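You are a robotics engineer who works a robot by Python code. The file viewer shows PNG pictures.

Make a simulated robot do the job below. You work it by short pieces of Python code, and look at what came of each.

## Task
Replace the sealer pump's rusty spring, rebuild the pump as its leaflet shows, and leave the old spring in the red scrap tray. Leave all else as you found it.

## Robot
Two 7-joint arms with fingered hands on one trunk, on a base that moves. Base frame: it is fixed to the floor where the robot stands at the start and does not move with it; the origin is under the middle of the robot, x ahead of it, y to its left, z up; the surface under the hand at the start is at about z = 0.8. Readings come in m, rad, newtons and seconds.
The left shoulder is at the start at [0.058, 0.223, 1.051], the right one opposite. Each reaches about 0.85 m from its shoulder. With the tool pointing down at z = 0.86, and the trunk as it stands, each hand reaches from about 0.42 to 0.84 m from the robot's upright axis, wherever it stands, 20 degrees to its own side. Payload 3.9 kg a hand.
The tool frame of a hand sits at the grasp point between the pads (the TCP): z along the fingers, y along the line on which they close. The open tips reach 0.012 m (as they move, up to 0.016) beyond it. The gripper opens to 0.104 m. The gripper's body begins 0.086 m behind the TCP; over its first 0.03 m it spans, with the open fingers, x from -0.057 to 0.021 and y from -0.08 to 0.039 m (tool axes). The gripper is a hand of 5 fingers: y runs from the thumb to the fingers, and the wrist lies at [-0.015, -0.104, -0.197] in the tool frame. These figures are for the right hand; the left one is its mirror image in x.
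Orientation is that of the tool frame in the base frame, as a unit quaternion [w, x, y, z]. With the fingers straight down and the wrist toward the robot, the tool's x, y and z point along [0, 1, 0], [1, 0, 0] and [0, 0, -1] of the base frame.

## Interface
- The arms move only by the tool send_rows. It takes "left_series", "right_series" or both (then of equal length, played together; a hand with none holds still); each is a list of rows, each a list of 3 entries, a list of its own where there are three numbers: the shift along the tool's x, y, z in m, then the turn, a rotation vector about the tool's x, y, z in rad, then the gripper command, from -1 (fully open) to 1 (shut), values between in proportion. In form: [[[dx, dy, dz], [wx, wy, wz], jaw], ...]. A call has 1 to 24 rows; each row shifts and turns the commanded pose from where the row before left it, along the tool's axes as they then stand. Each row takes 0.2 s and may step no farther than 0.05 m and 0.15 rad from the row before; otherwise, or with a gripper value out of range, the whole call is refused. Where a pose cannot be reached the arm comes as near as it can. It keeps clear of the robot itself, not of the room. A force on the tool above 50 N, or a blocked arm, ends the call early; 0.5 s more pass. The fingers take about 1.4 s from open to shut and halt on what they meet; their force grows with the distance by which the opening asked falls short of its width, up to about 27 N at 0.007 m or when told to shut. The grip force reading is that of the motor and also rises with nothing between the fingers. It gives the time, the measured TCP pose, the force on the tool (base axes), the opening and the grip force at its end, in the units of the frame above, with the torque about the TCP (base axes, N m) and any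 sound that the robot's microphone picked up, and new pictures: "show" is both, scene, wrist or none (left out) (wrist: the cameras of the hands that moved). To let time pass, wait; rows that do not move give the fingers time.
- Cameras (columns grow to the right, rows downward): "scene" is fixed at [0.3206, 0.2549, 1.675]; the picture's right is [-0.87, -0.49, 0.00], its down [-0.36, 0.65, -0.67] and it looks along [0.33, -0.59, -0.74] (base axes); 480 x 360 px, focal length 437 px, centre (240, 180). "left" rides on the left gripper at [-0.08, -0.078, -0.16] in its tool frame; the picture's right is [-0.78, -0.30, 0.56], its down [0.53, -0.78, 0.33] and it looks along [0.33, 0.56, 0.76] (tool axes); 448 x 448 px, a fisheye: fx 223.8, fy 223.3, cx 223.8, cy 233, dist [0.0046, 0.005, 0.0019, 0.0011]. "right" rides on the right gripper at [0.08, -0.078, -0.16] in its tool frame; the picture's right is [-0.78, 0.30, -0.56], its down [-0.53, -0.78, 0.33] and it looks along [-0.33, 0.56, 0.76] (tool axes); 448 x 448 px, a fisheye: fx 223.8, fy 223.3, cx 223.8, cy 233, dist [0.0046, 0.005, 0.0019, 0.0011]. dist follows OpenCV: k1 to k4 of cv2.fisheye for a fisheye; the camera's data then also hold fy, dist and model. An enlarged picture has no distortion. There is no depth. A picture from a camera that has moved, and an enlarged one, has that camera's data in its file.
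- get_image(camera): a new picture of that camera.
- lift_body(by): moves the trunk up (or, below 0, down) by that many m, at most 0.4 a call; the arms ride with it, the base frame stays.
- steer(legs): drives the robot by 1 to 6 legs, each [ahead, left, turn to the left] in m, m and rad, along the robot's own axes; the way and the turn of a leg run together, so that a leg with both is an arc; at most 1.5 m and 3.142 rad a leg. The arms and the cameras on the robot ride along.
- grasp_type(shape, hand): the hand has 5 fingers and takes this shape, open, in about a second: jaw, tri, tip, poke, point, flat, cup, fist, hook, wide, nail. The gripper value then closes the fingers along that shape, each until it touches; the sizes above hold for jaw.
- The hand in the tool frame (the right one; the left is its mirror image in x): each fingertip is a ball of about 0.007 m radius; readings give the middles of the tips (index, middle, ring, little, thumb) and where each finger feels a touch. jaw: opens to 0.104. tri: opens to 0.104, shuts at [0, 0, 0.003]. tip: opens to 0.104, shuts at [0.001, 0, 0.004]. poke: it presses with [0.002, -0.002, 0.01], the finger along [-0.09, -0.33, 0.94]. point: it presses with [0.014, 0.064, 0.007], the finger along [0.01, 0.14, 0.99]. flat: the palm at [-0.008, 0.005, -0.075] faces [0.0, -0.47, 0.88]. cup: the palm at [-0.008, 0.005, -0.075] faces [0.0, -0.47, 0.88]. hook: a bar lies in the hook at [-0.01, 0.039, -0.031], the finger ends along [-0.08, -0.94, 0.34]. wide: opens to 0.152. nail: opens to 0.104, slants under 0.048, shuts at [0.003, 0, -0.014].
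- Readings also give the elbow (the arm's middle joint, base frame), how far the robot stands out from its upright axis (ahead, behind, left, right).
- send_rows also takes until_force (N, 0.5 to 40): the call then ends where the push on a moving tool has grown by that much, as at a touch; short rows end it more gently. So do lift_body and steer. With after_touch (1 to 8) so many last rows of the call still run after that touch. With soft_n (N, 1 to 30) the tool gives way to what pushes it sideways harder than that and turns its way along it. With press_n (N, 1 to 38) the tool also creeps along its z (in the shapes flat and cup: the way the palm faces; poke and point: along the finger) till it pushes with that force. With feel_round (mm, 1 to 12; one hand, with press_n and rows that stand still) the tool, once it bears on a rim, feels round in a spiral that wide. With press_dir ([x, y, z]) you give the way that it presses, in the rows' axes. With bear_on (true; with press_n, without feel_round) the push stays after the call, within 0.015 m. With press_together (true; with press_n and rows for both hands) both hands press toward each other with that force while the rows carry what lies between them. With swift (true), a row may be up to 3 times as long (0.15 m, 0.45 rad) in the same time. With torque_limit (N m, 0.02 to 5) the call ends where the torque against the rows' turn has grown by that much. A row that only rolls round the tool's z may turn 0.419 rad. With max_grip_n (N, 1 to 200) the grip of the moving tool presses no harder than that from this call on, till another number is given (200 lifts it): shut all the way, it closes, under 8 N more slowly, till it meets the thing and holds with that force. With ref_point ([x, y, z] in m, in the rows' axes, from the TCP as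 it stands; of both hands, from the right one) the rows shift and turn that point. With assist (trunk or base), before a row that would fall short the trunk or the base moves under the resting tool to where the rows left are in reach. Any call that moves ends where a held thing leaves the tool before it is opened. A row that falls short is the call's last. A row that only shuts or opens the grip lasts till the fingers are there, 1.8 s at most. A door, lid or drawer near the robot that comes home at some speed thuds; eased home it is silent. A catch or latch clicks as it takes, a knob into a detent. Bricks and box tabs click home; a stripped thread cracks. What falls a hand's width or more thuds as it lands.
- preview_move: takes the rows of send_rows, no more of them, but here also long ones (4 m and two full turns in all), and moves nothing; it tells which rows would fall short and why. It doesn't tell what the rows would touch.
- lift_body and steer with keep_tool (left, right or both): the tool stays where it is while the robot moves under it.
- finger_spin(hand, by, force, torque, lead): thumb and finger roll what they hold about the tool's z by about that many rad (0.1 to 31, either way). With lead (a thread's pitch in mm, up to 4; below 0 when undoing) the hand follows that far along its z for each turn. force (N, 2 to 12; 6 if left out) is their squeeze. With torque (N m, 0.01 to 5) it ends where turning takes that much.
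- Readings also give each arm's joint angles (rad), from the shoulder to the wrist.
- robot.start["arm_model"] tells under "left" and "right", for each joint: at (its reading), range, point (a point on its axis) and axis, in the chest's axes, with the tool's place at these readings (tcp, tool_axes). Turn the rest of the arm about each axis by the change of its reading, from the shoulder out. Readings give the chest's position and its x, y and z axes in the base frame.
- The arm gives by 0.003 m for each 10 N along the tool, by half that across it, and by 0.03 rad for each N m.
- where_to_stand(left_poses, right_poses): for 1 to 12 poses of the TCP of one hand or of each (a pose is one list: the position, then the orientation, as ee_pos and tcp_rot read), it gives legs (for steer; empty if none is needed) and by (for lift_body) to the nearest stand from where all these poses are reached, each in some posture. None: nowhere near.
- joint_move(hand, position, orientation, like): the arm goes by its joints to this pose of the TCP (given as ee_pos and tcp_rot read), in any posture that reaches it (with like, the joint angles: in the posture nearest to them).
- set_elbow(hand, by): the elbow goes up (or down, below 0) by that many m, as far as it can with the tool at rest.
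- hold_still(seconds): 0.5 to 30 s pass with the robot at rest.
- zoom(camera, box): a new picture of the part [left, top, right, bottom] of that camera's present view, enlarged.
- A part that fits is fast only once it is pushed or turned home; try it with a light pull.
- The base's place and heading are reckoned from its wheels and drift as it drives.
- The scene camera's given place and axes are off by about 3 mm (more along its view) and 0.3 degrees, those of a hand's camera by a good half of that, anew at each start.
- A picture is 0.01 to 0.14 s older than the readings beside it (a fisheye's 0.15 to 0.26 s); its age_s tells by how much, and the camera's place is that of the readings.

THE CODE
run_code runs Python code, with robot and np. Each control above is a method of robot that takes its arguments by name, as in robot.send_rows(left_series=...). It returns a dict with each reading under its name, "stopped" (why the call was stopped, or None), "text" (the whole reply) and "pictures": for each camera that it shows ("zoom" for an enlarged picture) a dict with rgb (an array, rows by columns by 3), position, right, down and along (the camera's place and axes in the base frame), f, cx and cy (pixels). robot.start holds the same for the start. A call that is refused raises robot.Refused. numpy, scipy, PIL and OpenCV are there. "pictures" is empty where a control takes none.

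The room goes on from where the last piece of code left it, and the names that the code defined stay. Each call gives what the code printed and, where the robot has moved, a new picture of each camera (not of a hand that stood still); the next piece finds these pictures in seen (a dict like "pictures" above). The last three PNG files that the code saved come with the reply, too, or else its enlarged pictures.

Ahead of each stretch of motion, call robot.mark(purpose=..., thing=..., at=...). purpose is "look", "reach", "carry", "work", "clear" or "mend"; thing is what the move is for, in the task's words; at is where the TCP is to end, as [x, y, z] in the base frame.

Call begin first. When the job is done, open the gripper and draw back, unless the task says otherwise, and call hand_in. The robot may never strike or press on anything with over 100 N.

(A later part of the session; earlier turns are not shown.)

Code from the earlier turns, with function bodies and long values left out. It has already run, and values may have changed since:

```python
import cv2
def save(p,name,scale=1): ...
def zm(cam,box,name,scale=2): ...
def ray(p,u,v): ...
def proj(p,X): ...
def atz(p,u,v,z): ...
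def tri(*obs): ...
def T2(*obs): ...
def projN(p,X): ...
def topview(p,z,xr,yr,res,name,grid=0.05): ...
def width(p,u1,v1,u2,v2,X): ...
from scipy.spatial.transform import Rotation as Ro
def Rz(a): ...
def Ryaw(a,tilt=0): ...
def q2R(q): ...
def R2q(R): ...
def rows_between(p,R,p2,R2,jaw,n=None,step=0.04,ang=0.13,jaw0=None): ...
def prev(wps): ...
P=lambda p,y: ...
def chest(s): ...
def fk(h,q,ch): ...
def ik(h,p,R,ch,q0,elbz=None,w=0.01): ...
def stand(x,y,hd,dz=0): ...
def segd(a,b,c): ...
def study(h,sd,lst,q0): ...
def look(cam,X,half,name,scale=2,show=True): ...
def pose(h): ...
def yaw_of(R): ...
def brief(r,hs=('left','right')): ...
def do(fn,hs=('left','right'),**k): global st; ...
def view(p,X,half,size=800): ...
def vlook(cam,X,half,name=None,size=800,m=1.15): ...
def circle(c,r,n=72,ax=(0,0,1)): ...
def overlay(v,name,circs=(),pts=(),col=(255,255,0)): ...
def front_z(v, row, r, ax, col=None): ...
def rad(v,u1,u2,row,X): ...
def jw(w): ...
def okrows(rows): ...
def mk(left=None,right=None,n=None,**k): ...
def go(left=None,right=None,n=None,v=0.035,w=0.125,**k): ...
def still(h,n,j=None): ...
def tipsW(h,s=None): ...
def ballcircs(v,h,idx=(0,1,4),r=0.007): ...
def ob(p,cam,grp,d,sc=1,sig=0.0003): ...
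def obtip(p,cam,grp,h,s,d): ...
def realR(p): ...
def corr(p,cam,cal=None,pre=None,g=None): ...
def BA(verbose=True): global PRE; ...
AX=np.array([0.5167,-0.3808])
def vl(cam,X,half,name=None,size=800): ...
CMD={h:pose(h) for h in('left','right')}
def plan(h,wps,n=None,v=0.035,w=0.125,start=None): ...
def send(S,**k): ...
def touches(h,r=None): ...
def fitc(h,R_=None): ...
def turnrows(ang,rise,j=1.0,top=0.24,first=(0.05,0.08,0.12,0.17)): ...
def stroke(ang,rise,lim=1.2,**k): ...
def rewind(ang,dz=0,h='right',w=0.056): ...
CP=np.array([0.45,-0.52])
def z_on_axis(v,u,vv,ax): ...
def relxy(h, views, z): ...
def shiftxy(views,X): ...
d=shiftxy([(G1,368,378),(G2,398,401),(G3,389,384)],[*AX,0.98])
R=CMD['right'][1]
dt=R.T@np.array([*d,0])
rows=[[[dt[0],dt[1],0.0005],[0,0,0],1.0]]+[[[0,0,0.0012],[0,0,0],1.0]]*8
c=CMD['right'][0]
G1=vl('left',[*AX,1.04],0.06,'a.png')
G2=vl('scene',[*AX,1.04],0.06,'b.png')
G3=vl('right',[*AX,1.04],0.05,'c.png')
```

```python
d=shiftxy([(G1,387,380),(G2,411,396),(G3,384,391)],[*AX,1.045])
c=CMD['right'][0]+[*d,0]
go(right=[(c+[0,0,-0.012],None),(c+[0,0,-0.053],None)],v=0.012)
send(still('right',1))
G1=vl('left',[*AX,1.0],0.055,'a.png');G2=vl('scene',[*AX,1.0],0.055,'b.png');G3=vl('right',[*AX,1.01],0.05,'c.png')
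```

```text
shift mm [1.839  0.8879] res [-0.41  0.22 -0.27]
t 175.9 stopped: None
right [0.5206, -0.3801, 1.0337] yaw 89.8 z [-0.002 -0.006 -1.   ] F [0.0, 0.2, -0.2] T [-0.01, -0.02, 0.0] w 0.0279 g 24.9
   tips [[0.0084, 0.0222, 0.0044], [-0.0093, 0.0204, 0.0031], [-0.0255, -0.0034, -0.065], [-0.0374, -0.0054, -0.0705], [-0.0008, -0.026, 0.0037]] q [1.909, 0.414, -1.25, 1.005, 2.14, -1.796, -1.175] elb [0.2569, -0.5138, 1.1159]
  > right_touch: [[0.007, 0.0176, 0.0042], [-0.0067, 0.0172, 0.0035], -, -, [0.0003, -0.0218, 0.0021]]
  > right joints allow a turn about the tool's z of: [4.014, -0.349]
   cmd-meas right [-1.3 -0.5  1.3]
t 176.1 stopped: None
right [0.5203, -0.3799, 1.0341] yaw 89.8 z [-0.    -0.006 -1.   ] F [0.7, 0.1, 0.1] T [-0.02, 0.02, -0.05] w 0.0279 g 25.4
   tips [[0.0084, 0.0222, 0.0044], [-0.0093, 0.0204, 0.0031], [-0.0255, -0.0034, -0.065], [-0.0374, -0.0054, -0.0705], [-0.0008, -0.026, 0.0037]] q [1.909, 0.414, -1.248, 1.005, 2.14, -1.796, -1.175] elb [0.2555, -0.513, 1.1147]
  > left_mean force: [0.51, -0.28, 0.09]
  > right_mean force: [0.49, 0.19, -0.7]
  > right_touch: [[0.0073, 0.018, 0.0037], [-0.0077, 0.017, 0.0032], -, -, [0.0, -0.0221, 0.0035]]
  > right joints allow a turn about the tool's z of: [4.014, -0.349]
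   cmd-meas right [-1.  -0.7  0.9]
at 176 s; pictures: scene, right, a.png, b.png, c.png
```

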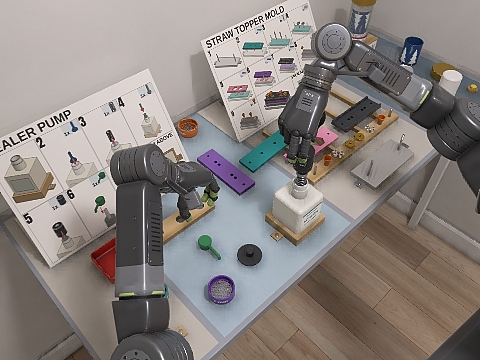

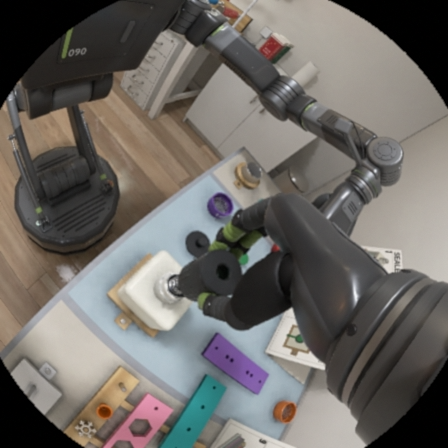

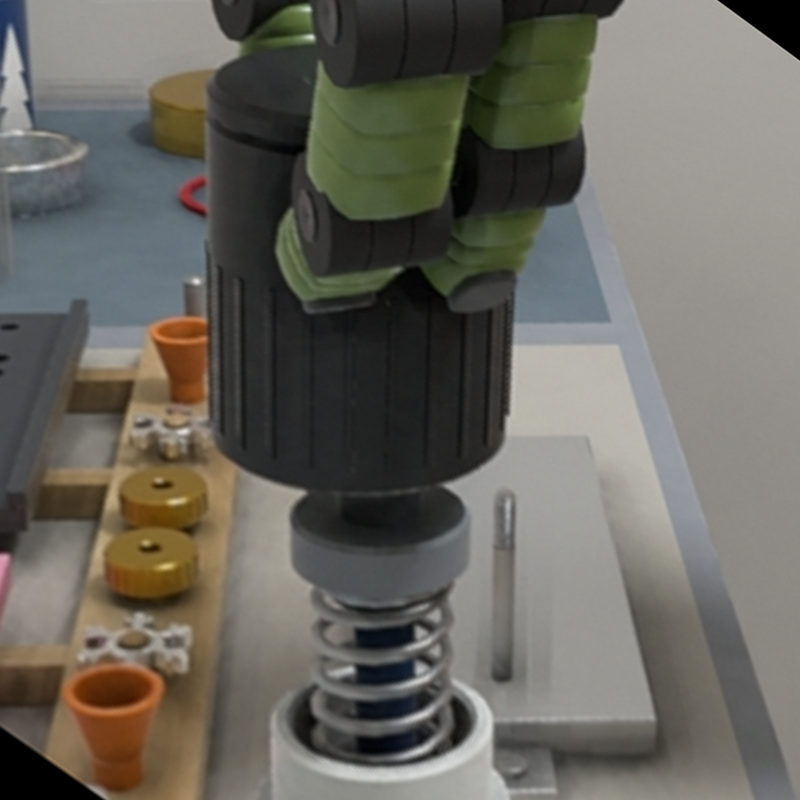

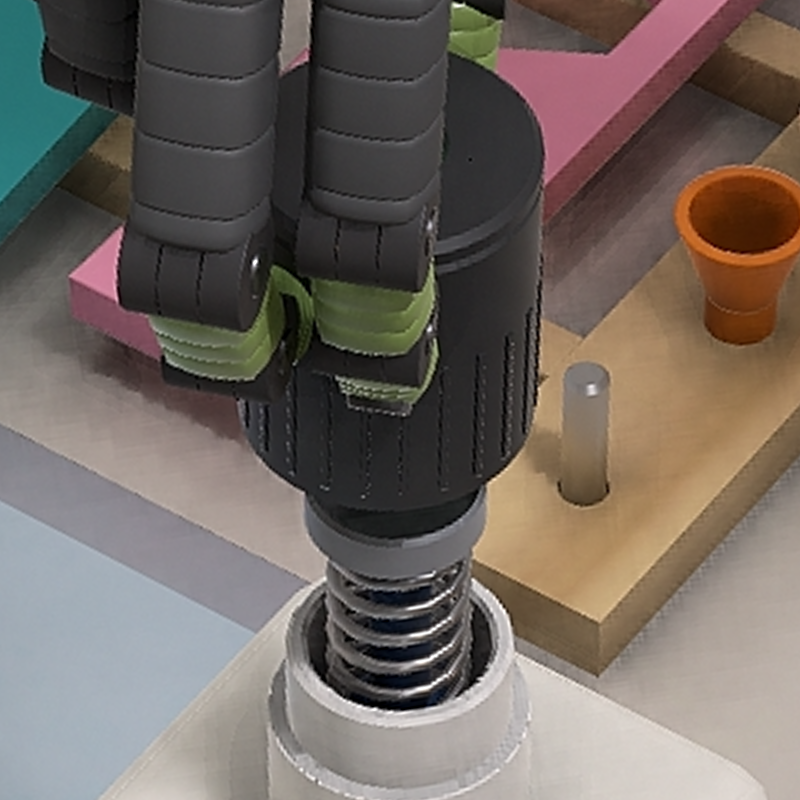

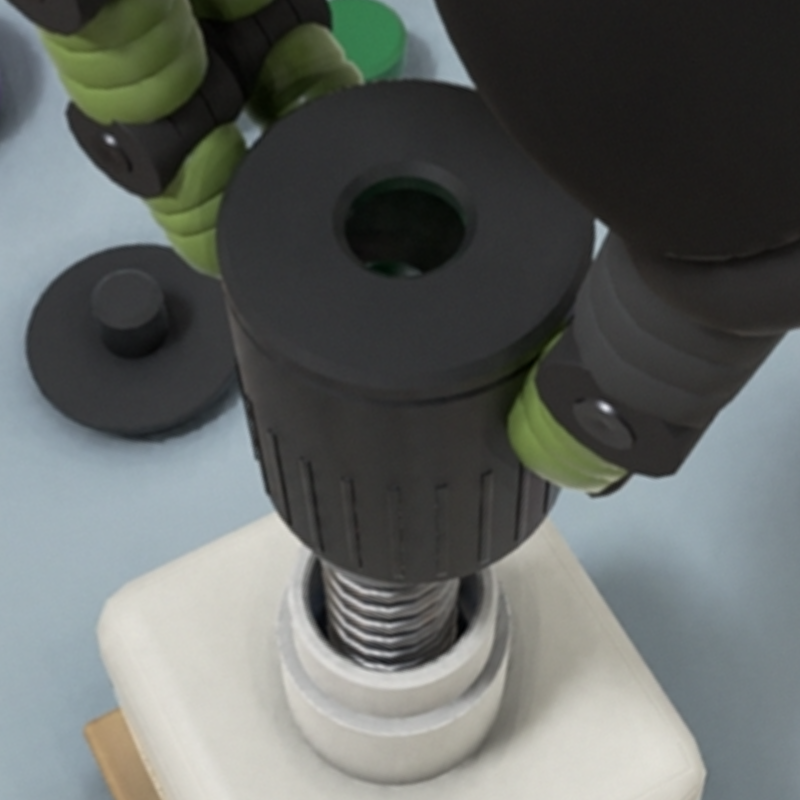

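```python
d=shiftxy([(G1,361,379),(G2,388,396),(G3,406,390)],[*AX,1.02])
R=CMD['right'][1];dt=R.T@np.array([*d,0])
rows=[[[dt[0]/2,dt[1]/2,0.0005],[0,0,0],1.0]]*2+[[[0,0,0.002],[0,0,0],1.0]]*10
send({'right_series':rows},until_force=2.0)
G1=vl('left',[*AX,0.99],0.055,'a.png');G2=vl('scene',[*AX,0.99],0.055,'b.png');G3=vl('right',[*AX,1.0],0.05,'c.png')
```

```text
shift mm [-1.7372  1.3152] res [-0.35  0.18 -0.23]
t 179.0 stopped: None
right [0.5179, -0.3786, 1.0153] yaw 89.8 z [-0.    -0.006 -1.   ] F [0.2, 0.4, 0.4] T [-0.05, -0.02, -0.01] w 0.0272 g 25.3
   tips [[0.0081, 0.0213, 0.0036], [-0.0092, 0.0201, 0.0043], [-0.0255, -0.0034, -0.065], [-0.0374, -0.0054, -0.0705], [-0.0011, -0.0261, 0.0039]] q [1.868, 0.442, -1.244, 1.07, 2.124, -1.761, -1.166] elb [0.2486, -0.5188, 1.1016]
  > right_touch: [[0.0062, 0.0183, 0.0044], [-0.0068, 0.017, 0.0042], -, -, [-0.0013, -0.0215, 0.0028]]
  > right joints allow a turn about the tool's z of: [4.014, -0.524]
   cmd-meas right [-0.3 -0.7 -1.3]
at 179 s; pictures: scene, right, a.png, b.png, c.png
```

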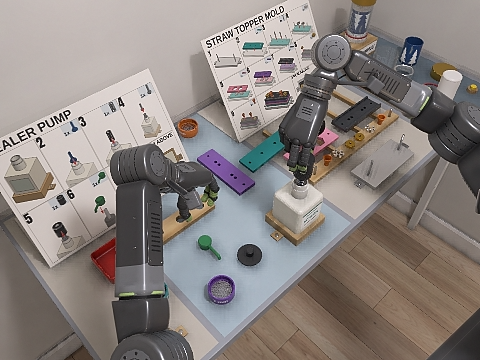

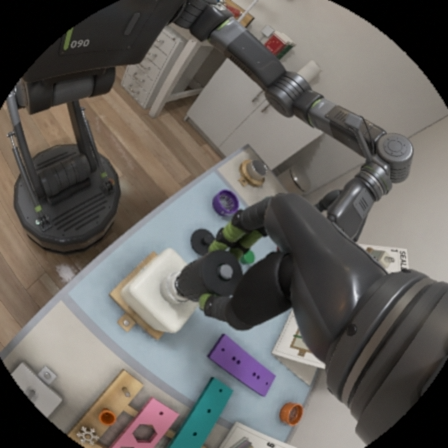

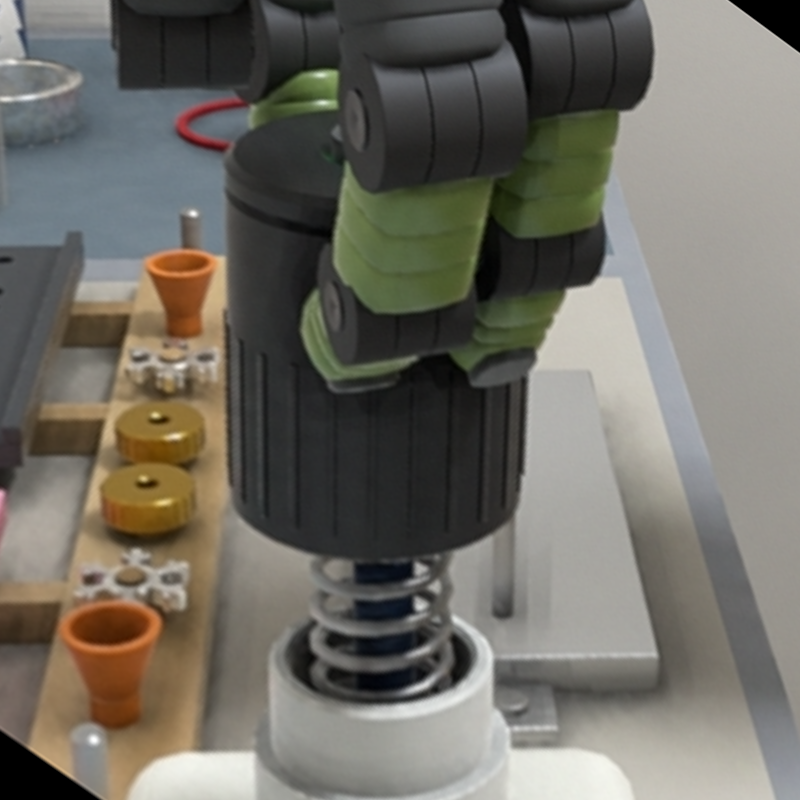

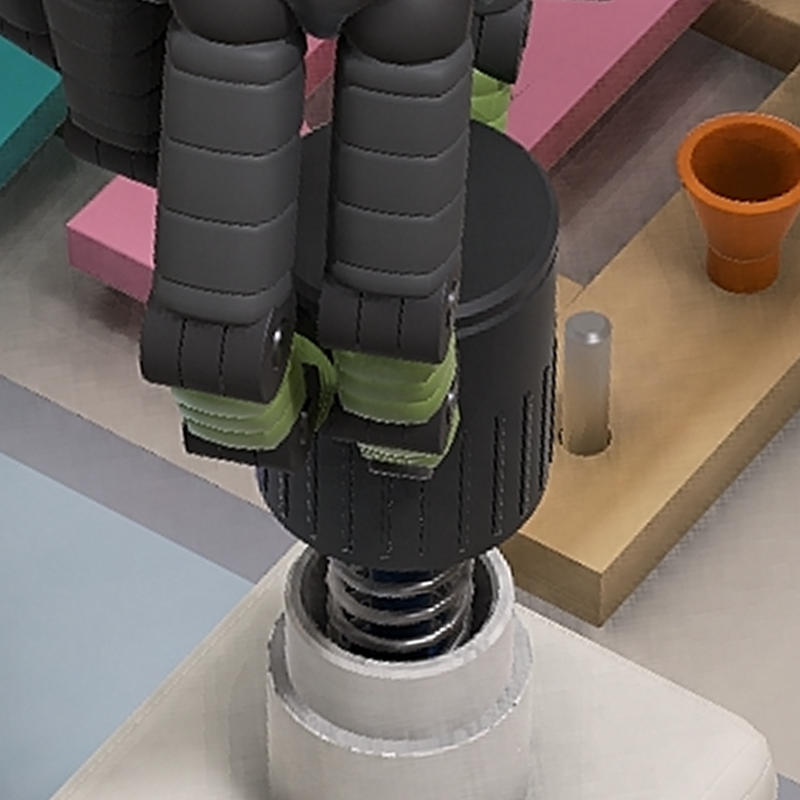

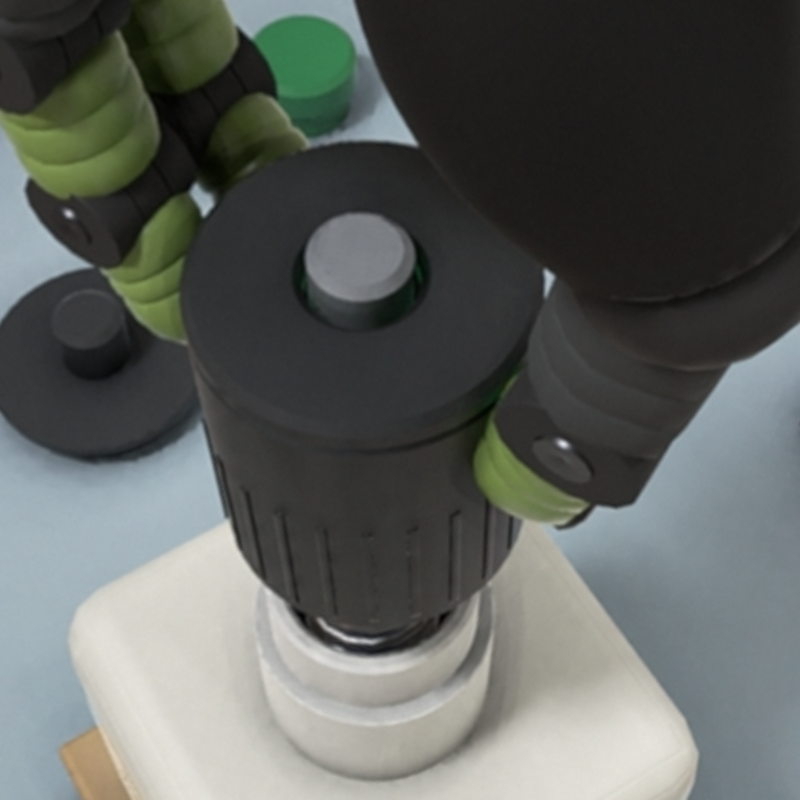

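```python
rows=[[[0,0,0.004],[0,0,0],1.0]]*4+[[[0,0,0.002],[0,0,0],1.0]]*11
send({'right_series':rows},until_force=4.0)
F1=vl('left',[*AX,0.95],0.035,'a.png');G2=vl('scene',[*AX,0.96],0.045,'b.png');G3=vl('right',[*AX,0.97],0.055,'c.png')
```

```text
t 182.2 stopped: stopped in row 13 (right hand): the force on the tool changed by as much as was asked; the commanded pose now lies on the row's line, as far along as the tool got
right [0.5178, -0.3783, 0.9862] yaw 89.8 z [ 0.002 -0.006 -1.   ] F [1.7, -0.1, 1.0] T [0.05, 0.01, -0.02] w 0.0265 g 27.8
   tips [[0.0109, 0.0218, 0.0035], [-0.0077, 0.0202, 0.003], [-0.0255, -0.0034, -0.065], [-0.0374, -0.0054, -0.0705], [-0.0013, -0.0274, 0.0026]] q [1.81, 0.464, -1.258, 1.115, 2.105, -1.709, -1.185] elb [0.2467, -0.5248, 1.0891]
  > right_touch: [[0.0078, 0.0169, 0.0043], [-0.0077, 0.0154, 0.0046], -, -, [-0.0006, -0.0219, 0.0037]]
  > right joints allow a turn about the tool's z of: [4.189, -0.524]
  > stopped in row 13 (right hand): the force on the tool changed by as much as was asked; the commanded pose now lies on the row's line, as far along as the tool got
   cmd-meas right [0. 0. 0.]
at 182 s; pictures: scene, right, a.png, b.png, c.png
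```

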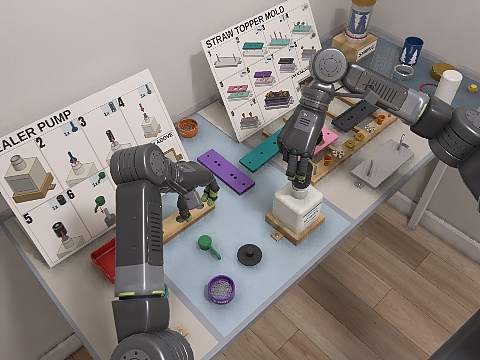

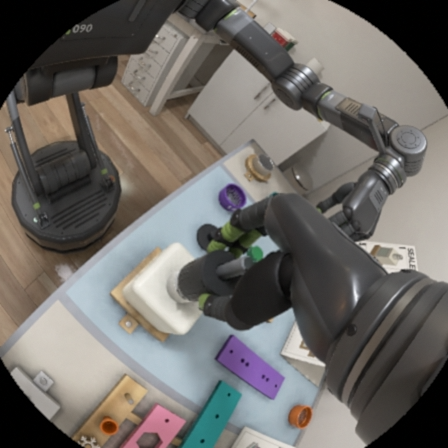

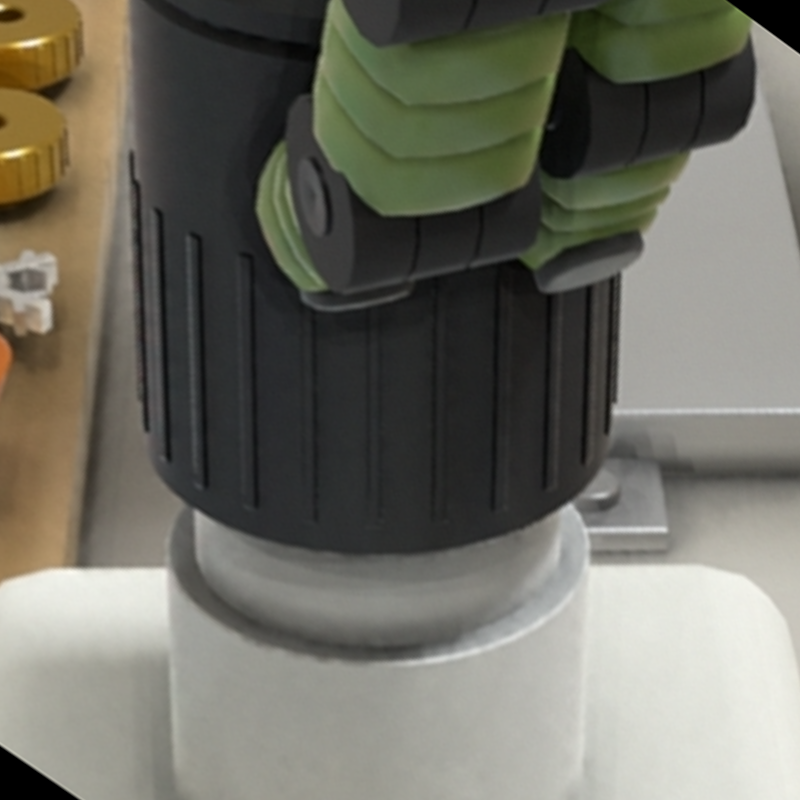

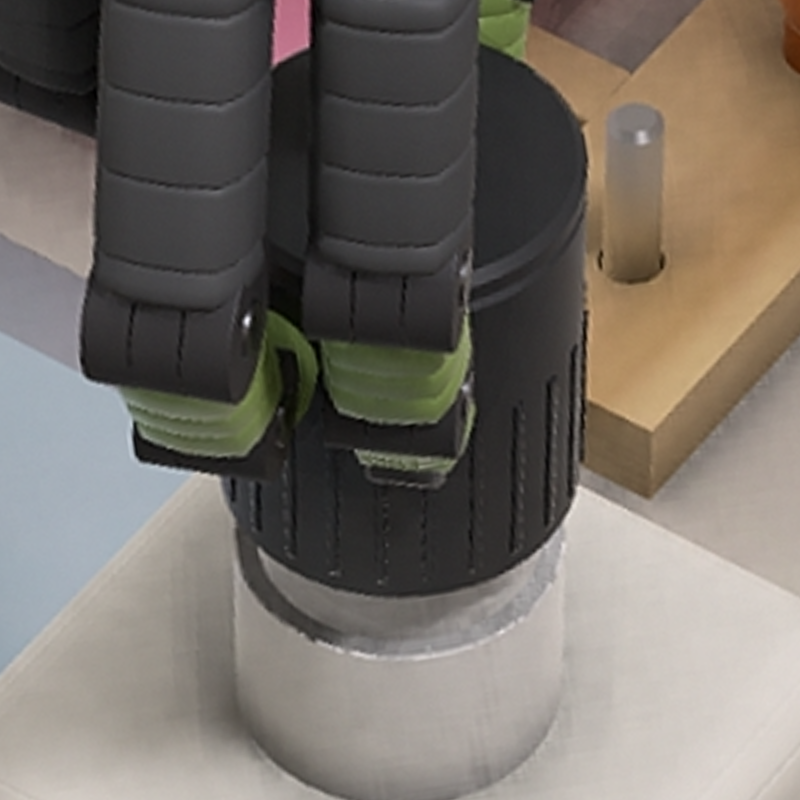

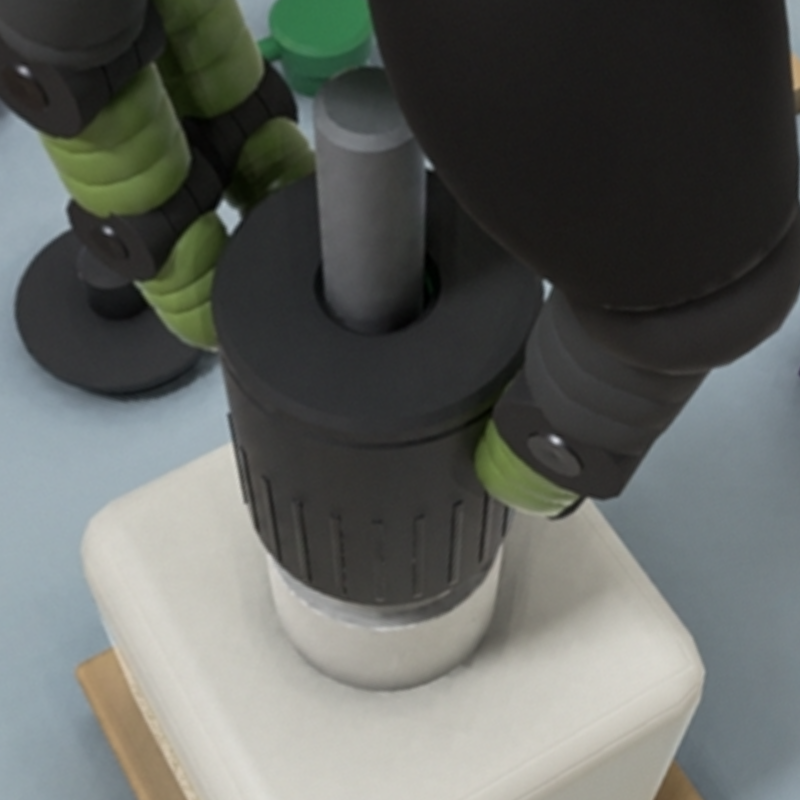

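```python
def spinrows(ang,dz,ref=(0,0),drift=(0,0),j=1.0,top=0.24,first=(0.08,0.16),post=(0.14,0.07),R=None):
    R=CMD['right'][1] if R is None else R
    a=abs(ang);rem=a-sum(first)-sum(post);n=max(1,int(np.ceil(rem/top)));steps=list(first)+[rem/n]*n+list(post)
    ref=np.array([*ref,0.]);rows=[]
    for s in steps:
        dR=Ro.from_rotvec([0,0,np.sign(ang)*s]).as_matrix()
        sh=ref-dR@ref+R.T@np.array([drift[0],drift[1],dz])*s/a
        rows.append([sh.tolist(),[0,0,float(np.sign(ang)*s)],j]);R=R@dR
    return rows
CMD['right']=(pose('right')[0],Ryaw(90))
robot.mark(purpose='work',thing='pump collar',at=[0.5167,-0.3808,0.977])
rows=[[[0,0,0.0012],[0,0,0],1.0]]+spinrows(np.radians(145),-0.0015,ref=(0,-0.0024),drift=(-0.0013,0),top=0.18,first=(0.05,0.1))+[[[0,0,0],[0,0,0],1.0]]*2
print(len(rows))
send({'right_series':rows},torque_limit=0.4)
fitc('right')
F1=vl('left',[*AX,0.94],0.03,'a.png');G3=vl('right',[*AX,0.97],0.055,'c.png')
```

```text
20
t 186.3 stopped: None
right [0.5175, -0.3841, 0.9848] yaw -55.2 z [ 0.004 -0.001 -1.   ] F [-2.0, -2.0, 0.7] T [0.0, -0.01, 0.03] w 0.0266 g 27.0
   tips [[0.0109, 0.0218, 0.0035], [-0.0077, 0.0202, 0.003], [-0.0255, -0.0034, -0.065], [-0.0374, -0.0054, -0.0705], [0.0011, -0.0266, 0.0029]] q [2.077, 0.473, -1.614, 1.747, 1.253, -1.766, 1.735] elb [0.2331, -0.5213, 1.1613]
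  > left_mean force: [-0.05, 0.09, -0.23]
  > right_mean force: [-2.2, -2.76, 0.37]
  > right_touch: [[0.0076, 0.0169, 0.0045], [-0.0054, 0.0162, 0.0045], -, -, [0.0012, -0.0224, 0.0028]]
  > right joints allow a turn about the tool's z of: [1.745, -3.142]
   cmd-meas right [ 0.4  1.4 -1.3]
  centre tool [ 0.0021 -0.0024] r 0.0200 base [ 0.5179 -0.3809  0.9848]
  centre tool [ 0.0036 -0.0019] r 0.0248 base [ 0.5193 -0.3805  0.9848]
at 186 s; pictures: scene, right, a.png, c.png
```

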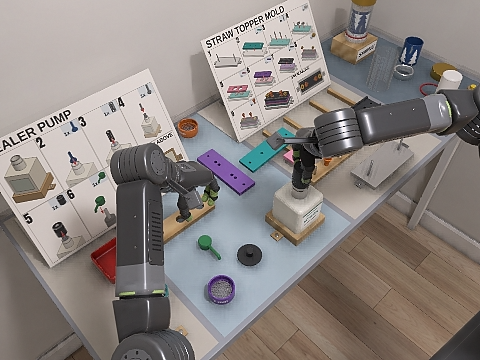

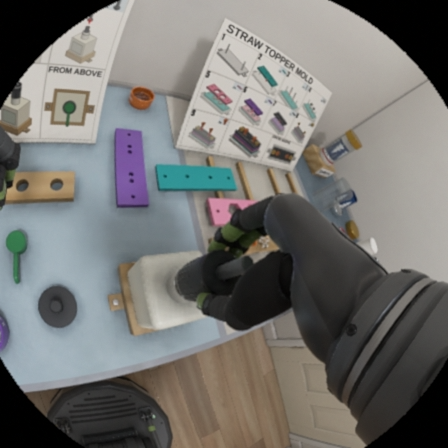

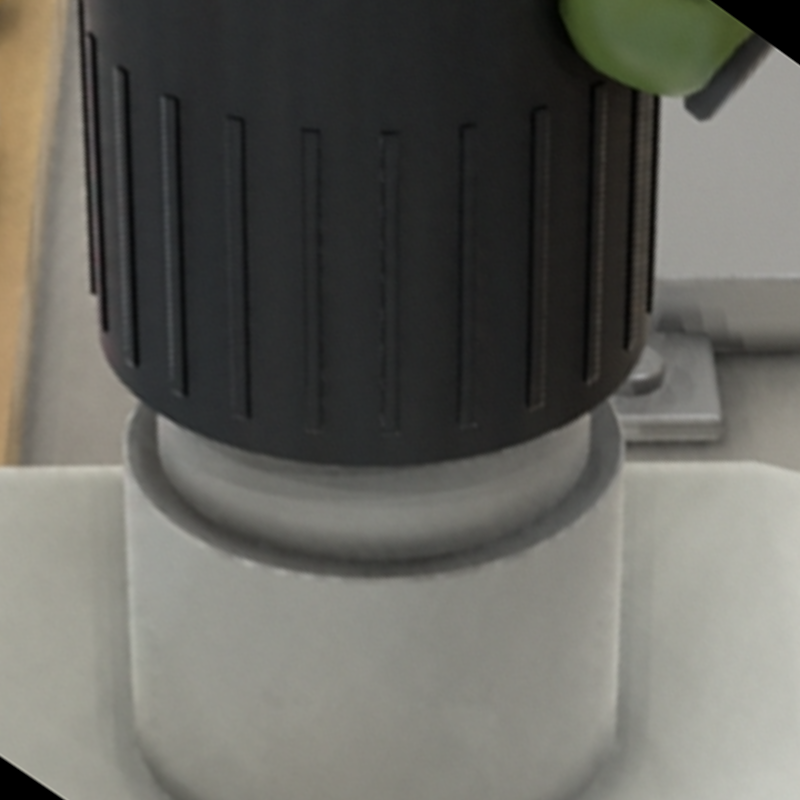

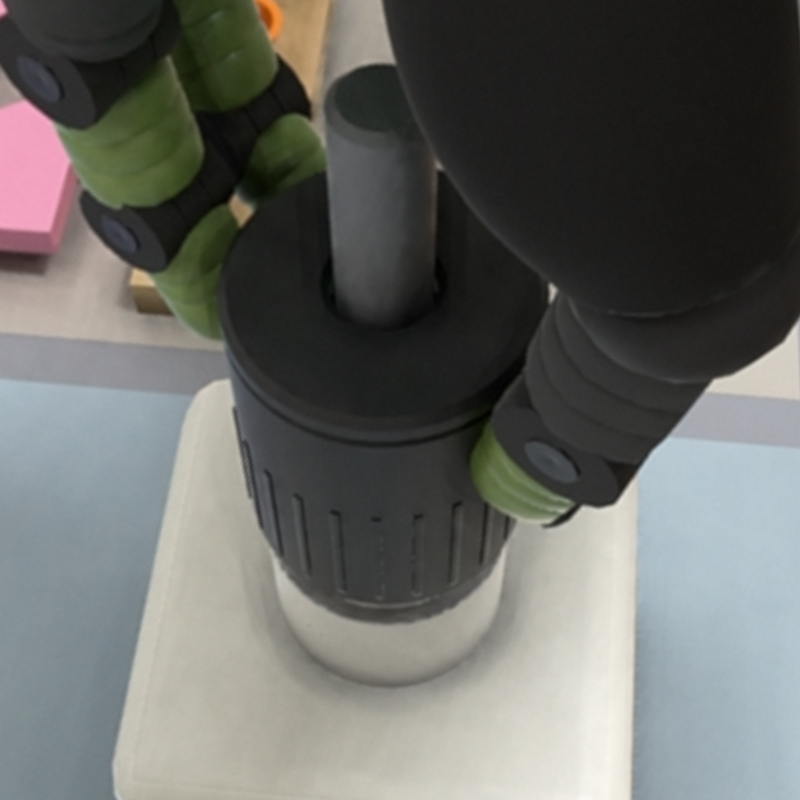

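```python
def gap():
    v=vl('left',[*AX,0.94],0.03,'a.png');g=v['rgb'].astype(float).mean(2)[:,340:400].mean(1)
    r0=380+int(np.argmax(np.diff(cv2.GaussianBlur(g[380:640,None],(1,0),1.5,sigmaY=1.5)[:,0])[:]));return v
def rewind2(drift=(0,0),dz=0,ang=-150,w=0.056):
    rows=[[[0,0,0],[0,0,0],jw(w)]]+spinrows(np.radians(ang),dz,drift=drift,j=jw(w),top=0.3,first=(0.1,0.2))+[[[0,0,0],[0,0,0],jw(w)],[[0,0,0],[0,0,0],1.0]]
    return send({'right_series':rows})
def stroke2(ang=150,lim=0.5,**k):
    return send({'right_series':spinrows(np.radians(ang),-0.0013*ang/150,drift=(-0.001,0),**k)+[[[0,0,0],[0,0,0],1.0]]*2},torque_limit=lim)
rewind2(drift=(0.0005,0.0025));r=stroke2()
if not r['stopped']:
    rewind2(drift=(0.001,0));r=stroke2()
F1=vl('left',[*AX,0.94],0.03,'a.png');G3=vl('right',[*AX,0.97],0.055,'c.png')
```

```text
t 192.0 stopped: None
right [0.5186, -0.3799, 0.984] yaw 94.9 z [ 0.  0. -1.] F [0.3, 0.7, -0.4] T [0.0, 0.01, -0.05] w 0.0311 g 19.9
   tips [[0.0083, 0.023, 0.0032], [-0.0092, 0.0212, 0.0038], [-0.0245, -0.0076, -0.0605], [-0.0348, -0.0082, -0.0662], [-0.0004, -0.0261, 0.0029]] q [1.813, 0.433, -1.26, 1.056, 2.119, -1.77, -1.281] elb [0.2532, -0.5182, 1.0903]
  > left_mean force: [-0.03, 0.12, 0.1]
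  > right_mean force: [-0.06, 0.08, -0.1]
  > right_touch: [[0.0088, 0.0191, 0.004], [-0.0068, 0.0184, 0.0042], -, -, [0.0008, -0.0206, 0.0033]]
  > right joints allow a turn about the tool's z of: [4.363, -0.524]
   cmd-meas right [-0.2 -0.3 -0.5]
t 195.4 stopped: None
right [0.5155, -0.3812, 0.9828] yaw -55.2 z [ 0.006 -0.    -1.   ] F [-2.5, -3.3, 0.1] T [-0.05, -0.01, 0.03] w 0.0292 g 26.9
   tips [[0.0083, 0.023, 0.0032], [-0.0092, 0.0212, 0.0038], [-0.0259, -0.0036, -0.0658], [-0.0372, -0.005, -0.0713], [0.0002, -0.0249, 0.003]] q [2.107, 0.471, -1.649, 1.754, 1.276, -1.74, 1.756] elb [0.2265, -0.5178, 1.163]
  > left_mean force: [-0.16, -0.07, -0.06]
  > right_mean force: [-2.75, -3.35, -0.23]
  > right_touch: [[0.0074, 0.0196, 0.0044], [-0.0086, 0.0182, 0.0045], -, -, [0.0011, -0.0205, 0.0042]]
  > right joints allow a turn about the tool's z of: [1.745, -3.142]
   cmd-meas right [ 1.9  1.  -0.6]
t 201.6 stopped: None
right [0.5192, -0.3802, 0.9818] yaw 94.9 z [ 0.004 -0.004 -1.   ] F [0.4, 0.9, -0.3] T [-0.03, 0.01, 0.0] w 0.0295 g 18.9
   tips [[0.008, 0.0222, 0.0041], [-0.0101, 0.0213, 0.0046], [-0.024, -0.0067, -0.0607], [-0.0355, -0.0077, -0.0669], [-0.0001, -0.0259, 0.0038]] q [1.81, 0.436, -1.269, 1.066, 2.117, -1.759, -1.283] elb [0.2526, -0.5202, 1.0858]
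  > left_mean force: [0.02, -0.27, -0.1]
  > right_mean force: [0.03, 0.27, 0.12]
  > right_touch: [[0.008, 0.0183, 0.0035], [-0.0069, 0.0176, 0.0034], -, -, [0.0011, -0.0203, 0.0031]]
  > right joints allow a turn about the tool's z of: [4.363, -0.524]
   cmd-meas right [-0.8  0.   0.4]
t 205.0 stopped: None
right [0.5164, -0.3812, 0.9797] yaw -55.2 z [ 0.002  0.001 -1.   ] F [-3.5, -3.8, 0.5] T [-0.03, 0.0, 0.02] w 0.0289 g 27.4
   tips [[0.0096, 0.0232, 0.0037], [-0.0101, 0.0213, 0.0046], [-0.0247, -0.0036, -0.0665], [-0.0369, -0.0056, -0.0706], [0.0, -0.0246, 0.0033]] q [2.115, 0.469, -1.676, 1.754, 1.285, -1.719, 1.758] elb [0.2267, -0.518, 1.1705]
  > left_mean force: [-0.28, -0.44, 0.18]
  > right_mean force: [-3.15, -3.97, -0.23]
  > right_touch: [[0.008, 0.0192, 0.0038], [-0.0085, 0.0169, 0.0047], -, -, [0.0, -0.0211, 0.0025]]
  > right joints allow a turn about the tool's z of: [1.745, -3.142]
   cmd-meas right [1.  1.  1.2]
at 205 s; pictures: scene, right, a.png, c.png
```

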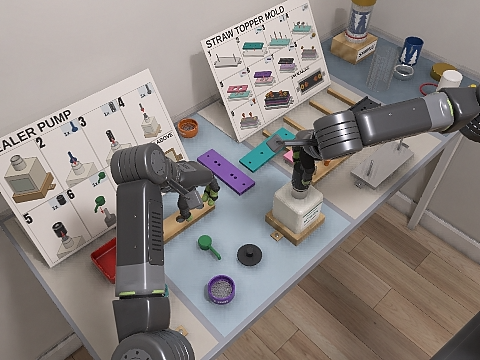

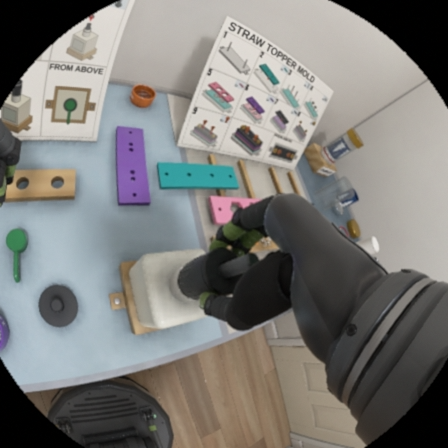

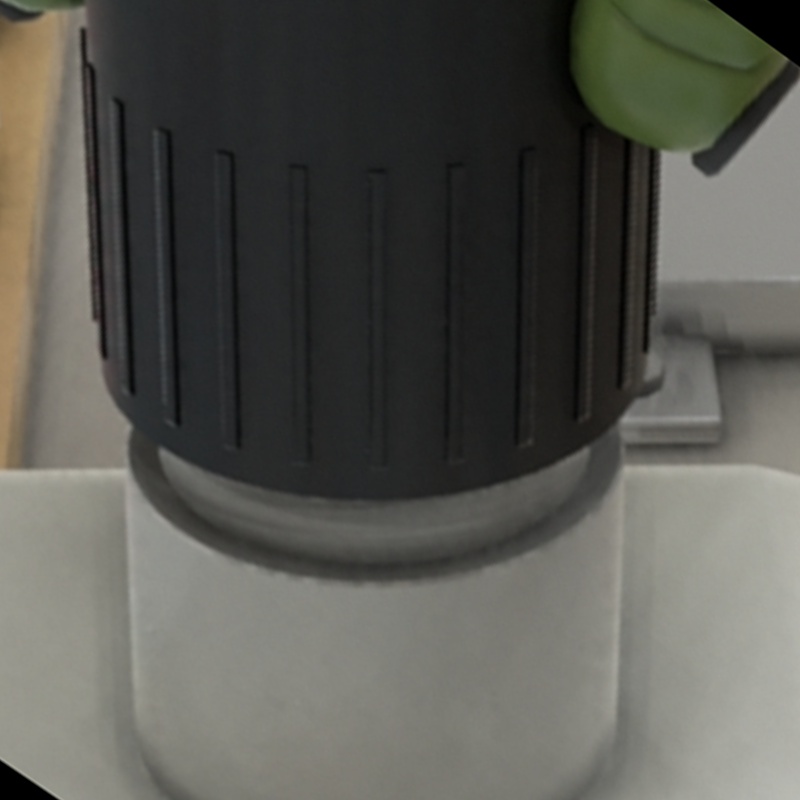

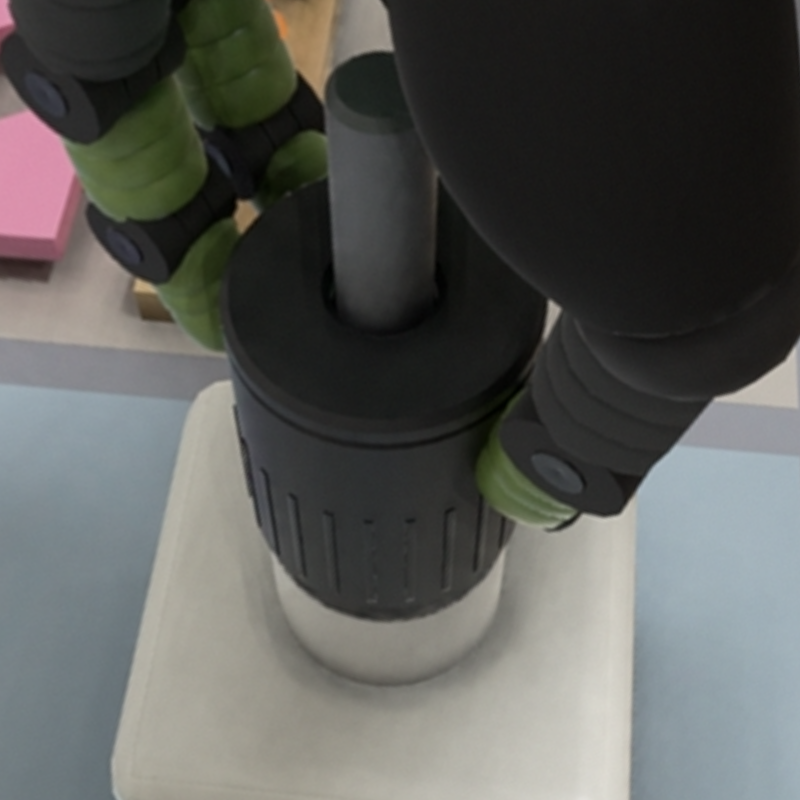

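```python
def stroke2(ang=150,lim=0.5,**k):
    return send({'right_series':spinrows(np.radians(ang),-0.0013*ang/150,drift=(-0.002*ang/150,-0.0014*ang/150),**k)+[[[0,0,0],[0,0,0],1.0]]*2},torque_limit=lim)
dr=(0.001,0)
for i in range(3):
    rewind2(drift=dr,dz=0.0005);r=stroke2();dr=(0.002,0.0014)
    if r['stopped']: break
F1=vl('left',[*AX,0.94],0.03,'a.png');G3=vl('right',[*AX,0.97],0.055,'c.png')
```

```text
t 210.8 stopped: None
right [0.5174, -0.3801, 0.9812] yaw 94.9 z [ 0.002 -0.002 -1.   ] F [0.0, 0.7, -0.9] T [0.05, 0.0, -0.05] w 0.0333 g 19.4
   tips [[0.0089, 0.0225, 0.0042], [-0.0092, 0.0218, 0.003], [-0.0245, -0.0063, -0.057], [-0.0364, -0.0085, -0.0641], [-0.0003, -0.0264, 0.0028]] q [1.834, 0.443, -1.314, 1.066, 2.155, -1.74, -1.292] elb [0.2539, -0.5215, 1.0923]
  > left_mean force: [0.07, -0.19, 0.2]
  > right_mean force: [-0.05, 0.48, 0.33]
  > right_touch: [[0.0073, 0.0178, 0.0041], [-0.0073, 0.0175, 0.0029], -, -, [-0.0001, -0.0211, 0.0034]]
  > right joints allow a turn about the tool's z of: [4.363, -0.524]
   cmd-meas right [ 1.  -0.1  0.2]
t 214.3 stopped: None
right [0.5162, -0.383, 0.9799] yaw -54.8 z [ 0.004 -0.005 -1.   ] F [1.9, -2.1, 1.0] T [0.0, 0.03, 0.0] w 0.0279 g 26.8
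   tips [[0.0089, 0.0225, 0.0042], [-0.0104, 0.02, 0.0042], [-0.0256, -0.0055, -0.0651], [-0.0377, -0.0059, -0.0702], [0.0007, -0.0247, 0.003]] q [2.112, 0.469, -1.688, 1.758, 1.279, -1.71, 1.761] elb [0.2263, -0.517, 1.1718]
  > left_mean force: [0.49, 0.02, 0.22]
  > right_mean force: [0.65, -1.29, 0.19]
  > right_touch: [[0.008, 0.0182, 0.0038], [-0.0072, 0.0172, 0.0038], -, -, [0.0016, -0.0209, 0.003]]
  > right joints allow a turn about the tool's z of: [1.745, -3.142]
   cmd-meas right [0.2 1.4 0.2]
t 220.1 stopped: None
right [0.5169, -0.3807, 0.9813] yaw 95.2 z [ 0.002 -0.004 -1.   ] F [0.4, -0.6, 0.5] T [0.0, 0.0, 0.03] w 0.0313 g 18.6
   tips [[0.0089, 0.0225, 0.0042], [-0.0081, 0.0206, 0.0038], [-0.0248, -0.0072, -0.0598], [-0.0362, -0.0082, -0.0664], [-0.0004, -0.0261, 0.0033]] q [1.822, 0.443, -1.321, 1.065, 2.152, -1.737, -1.304] elb [0.25, -0.5206, 1.0938]
  > left_mean force: [0.11, 0.19, -0.19]
  > right_mean force: [0.05, -0.06, 0.22]
  > right_touch: [[0.0076, 0.0184, 0.0045], [-0.0064, 0.0181, 0.0039], -, -, [0.0006, -0.0207, 0.0026]]
  > right joints allow a turn about the tool's z of: [4.363, -0.524]
   cmd-meas right [ 1.5  0.5 -0.7]
t 224.1 stopped: None
right [0.5166, -0.3816, 0.9809] yaw -54.8 z [ 0.003 -0.003 -1.   ] F [0.0, -0.5, -0.1] T [-0.01, 0.01, -0.01] w 0.0288 g 27.5
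   tips [[0.0089, 0.0232, 0.0034], [-0.0103, 0.0218, 0.0044], [-0.025, -0.0045, -0.0662], [-0.0369, -0.0044, -0.0712], [0.001, -0.0252, 0.0032]] q [2.152, 0.466, -1.717, 1.758, 1.309, -1.691, 1.766] elb [0.2259, -0.5138, 1.1782]
  > left_mean force: [0.11, 0.1, 0.29]
  > right_mean force: [0.78, 0.21, 0.07]
  > right_touch: [[0.0073, 0.0191, 0.0039], [-0.0082, 0.0175, 0.0043], -, -, [0.0014, -0.0197, 0.0028]]
  > right joints allow a turn about the tool's z of: [1.745, -3.142]
   cmd-meas right [-0.2  0.  -1.6]
t 229.8 stopped: None
right [0.5177, -0.3809, 0.982] yaw 95.2 z [-0.004 -0.    -1.   ] F [1.1, 0.5, -0.3] T [-0.05, 0.0, 0.0] w 0.029 g 27.3
   tips [[0.0091, 0.0218, 0.0041], [-0.0082, 0.0216, 0.0036], [-0.0248, -0.0064, -0.0606], [-0.0365, -0.0076, -0.0659], [0.0007, -0.0262, 0.0031]] q [1.831, 0.442, -1.33, 1.058, 2.164, -1.74, -1.307] elb [0.251, -0.5189, 1.0916]
  > left_mean force: [-0.09, 0.09, 0.11]
  > right_mean force: [-0.06, 0.14, -0.17]
  > right_touch: [[0.0072, 0.0192, 0.0044], [-0.0072, 0.0177, 0.0037], -, -, [0.0016, -0.0213, 0.0034]]
  > right joints allow a turn about the tool's z of: [4.363, -0.524]
   cmd-meas right [ 0.7  0.7 -2.2]
t 233.2 stopped: None
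right [0.516, -0.3828, 0.9808] yaw -54.7 z [ 0.006  0.002 -1.   ] F [2.0, -1.8, -1.2] T [-0.04, -0.02, 0.03] w 0.0278 g 27.1
   tips [[0.0091, 0.0228, 0.004], [-0.0082, 0.0216, 0.0036], [-0.0256, -0.0035, -0.0659], [-0.0379, -0.0058, -0.071], [0.0016, -0.0246, 0.0034]] q [2.19, 0.468, -1.754, 1.765, 1.335, -1.662, 1.773] elb [0.2214, -0.5145, 1.1847]
  > left_mean force: [-0.21, 0.1, 0.19]
  > right_mean force: [2.51, -2.32, 0.15]
  > right_touch: [[0.0087, 0.019, 0.0043], [-0.0072, 0.0174, 0.0031], -, -, [0.0022, -0.0209, 0.0025]]
  > right joints allow a turn about the tool's z of: [1.745, -3.142]
   cmd-meas right [ 0.4  1.2 -2.3]
at 233 s; pictures: scene, a.png, c.png
```

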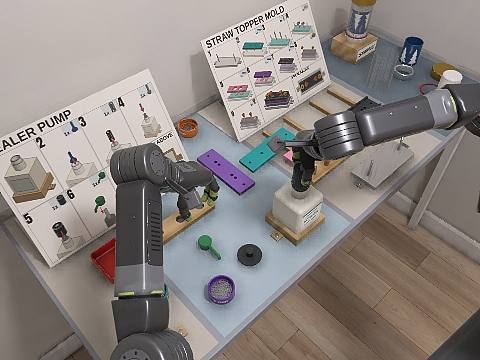

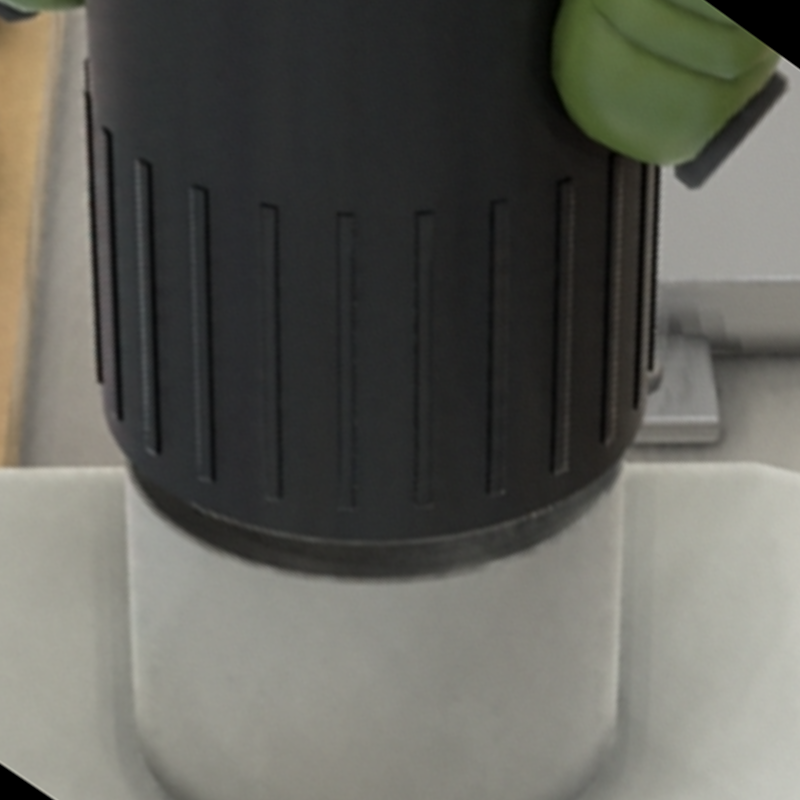

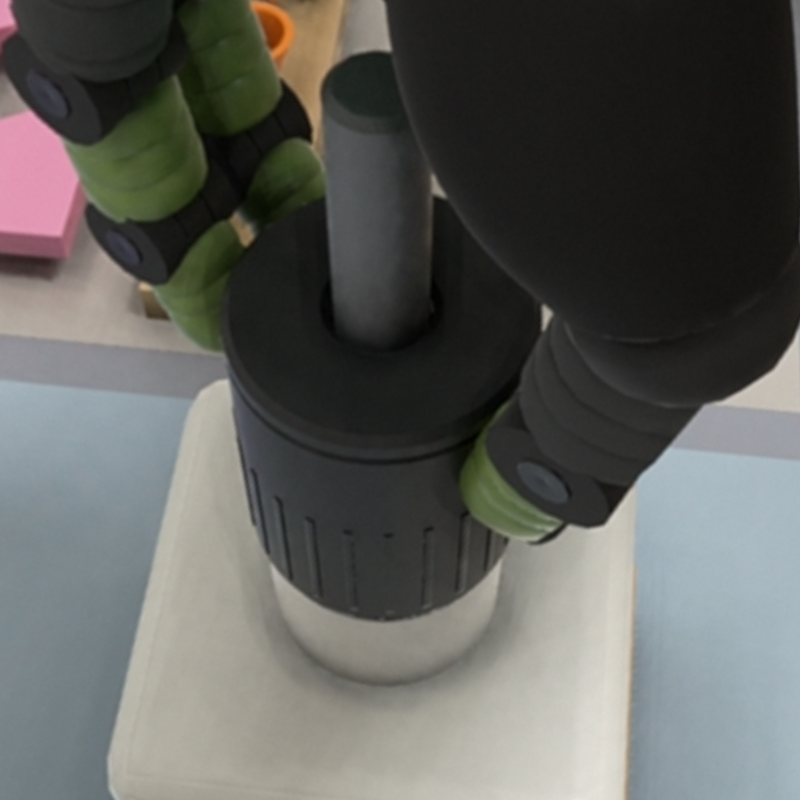

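```python
rewind2(drift=(0.0015,0.0014),dz=-0.001)
r=stroke2(ang=125,lim=0.3)
if not r['stopped']:
    r=send({'right_series':[[[0,0,0.00002],[0,0,0.045],1.0]]*22},torque_limit=0.4)
F1=vl('left',[*AX,0.94],0.03,'a.png');G3=vl('right',[*AX,0.97],0.055,'c.png')
```

```text
t 238.9 stopped: None
right [0.5183, -0.3814, 0.9797] yaw 95.2 z [ 0.002 -0.002 -1.   ] F [-0.6, 0.4, 0.1] T [-0.03, 0.01, -0.02] w 0.029 g 26.7
   tips [[0.009, 0.0214, 0.004], [-0.0085, 0.0223, 0.0044], [-0.0255, -0.0064, -0.0599], [-0.0351, -0.0084, -0.0656], [0.0001, -0.0256, 0.0031]] q [1.843, 0.449, -1.353, 1.07, 2.178, -1.724, -1.311] elb [0.2481, -0.5228, 1.0984]
  > left_mean force: [0.0, 0.02, -0.11]
  > right_mean force: [0.11, -0.03, -0.06]
  > right_touch: [[0.0082, 0.0187, 0.0045], [-0.007, 0.019, 0.0042], -, -, [0.0003, -0.0206, 0.0029]]
  > right joints allow a turn about the tool's z of: [4.363, -0.524]
   cmd-meas right [-0.4  1.2 -2.2]
t 241.8 stopped: None
right [0.5163, -0.3816, 0.9792] yaw -29.6 z [ 0.005 -0.004 -1.   ] F [2.8, 0.4, -0.1] T [-0.03, -0.05, 0.04] w 0.0277 g 27.3
   tips [[0.0101, 0.0228, 0.0028], [-0.0088, 0.0224, 0.0041], [-0.0252, -0.0043, -0.0648], [-0.037, -0.0061, -0.072], [0.0002, -0.0248, 0.0027]] q [2.169, 0.602, -1.744, 1.852, 1.3, -1.403, 1.374] elb [0.1899, -0.5431, 1.1747]
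  > left_mean force: [-0.08, -0.2, 0.04]
  > right_mean force: [2.04, -0.12, 0.27]
  > right_touch: [[0.0089, 0.0189, 0.0037], [-0.007, 0.0193, 0.0037], -, -, [0.0007, -0.0194, 0.0027]]
  > right joints allow a turn about the tool's z of: [2.269, -2.793]
   cmd-meas right [-0.1  0.3 -2.8]
t 247.5 stopped: None
right [0.5166, -0.3813, 0.9789] yaw -85.9 z [-0.002 -0.006 -1.   ] F [1.6, -0.8, -0.2] T [0.0, -0.01, 0.3] w 0.028 g 27.5
   tips [[0.0073, 0.0223, 0.004], [-0.0092, 0.0224, 0.0039], [-0.0252, -0.0043, -0.0648], [-0.037, -0.0061, -0.072], [0.0002, -0.0248, 0.0027]] q [2.29, 0.255, -1.963, 1.539, 1.602, -1.775, 2.197] elb [0.2509, -0.4561, 1.2244]
  > right_touch: [[0.0067, 0.018, 0.0045], [-0.0074, 0.0178, 0.0036], -, -, [0.0009, -0.0209, 0.0024]]
  > right joints allow a turn about the tool's z of: [1.222, -3.665]
   cmd-meas right [-0.4 -0.  -2.9]
at 247 s; pictures: scene, right, a.png, c.png
```

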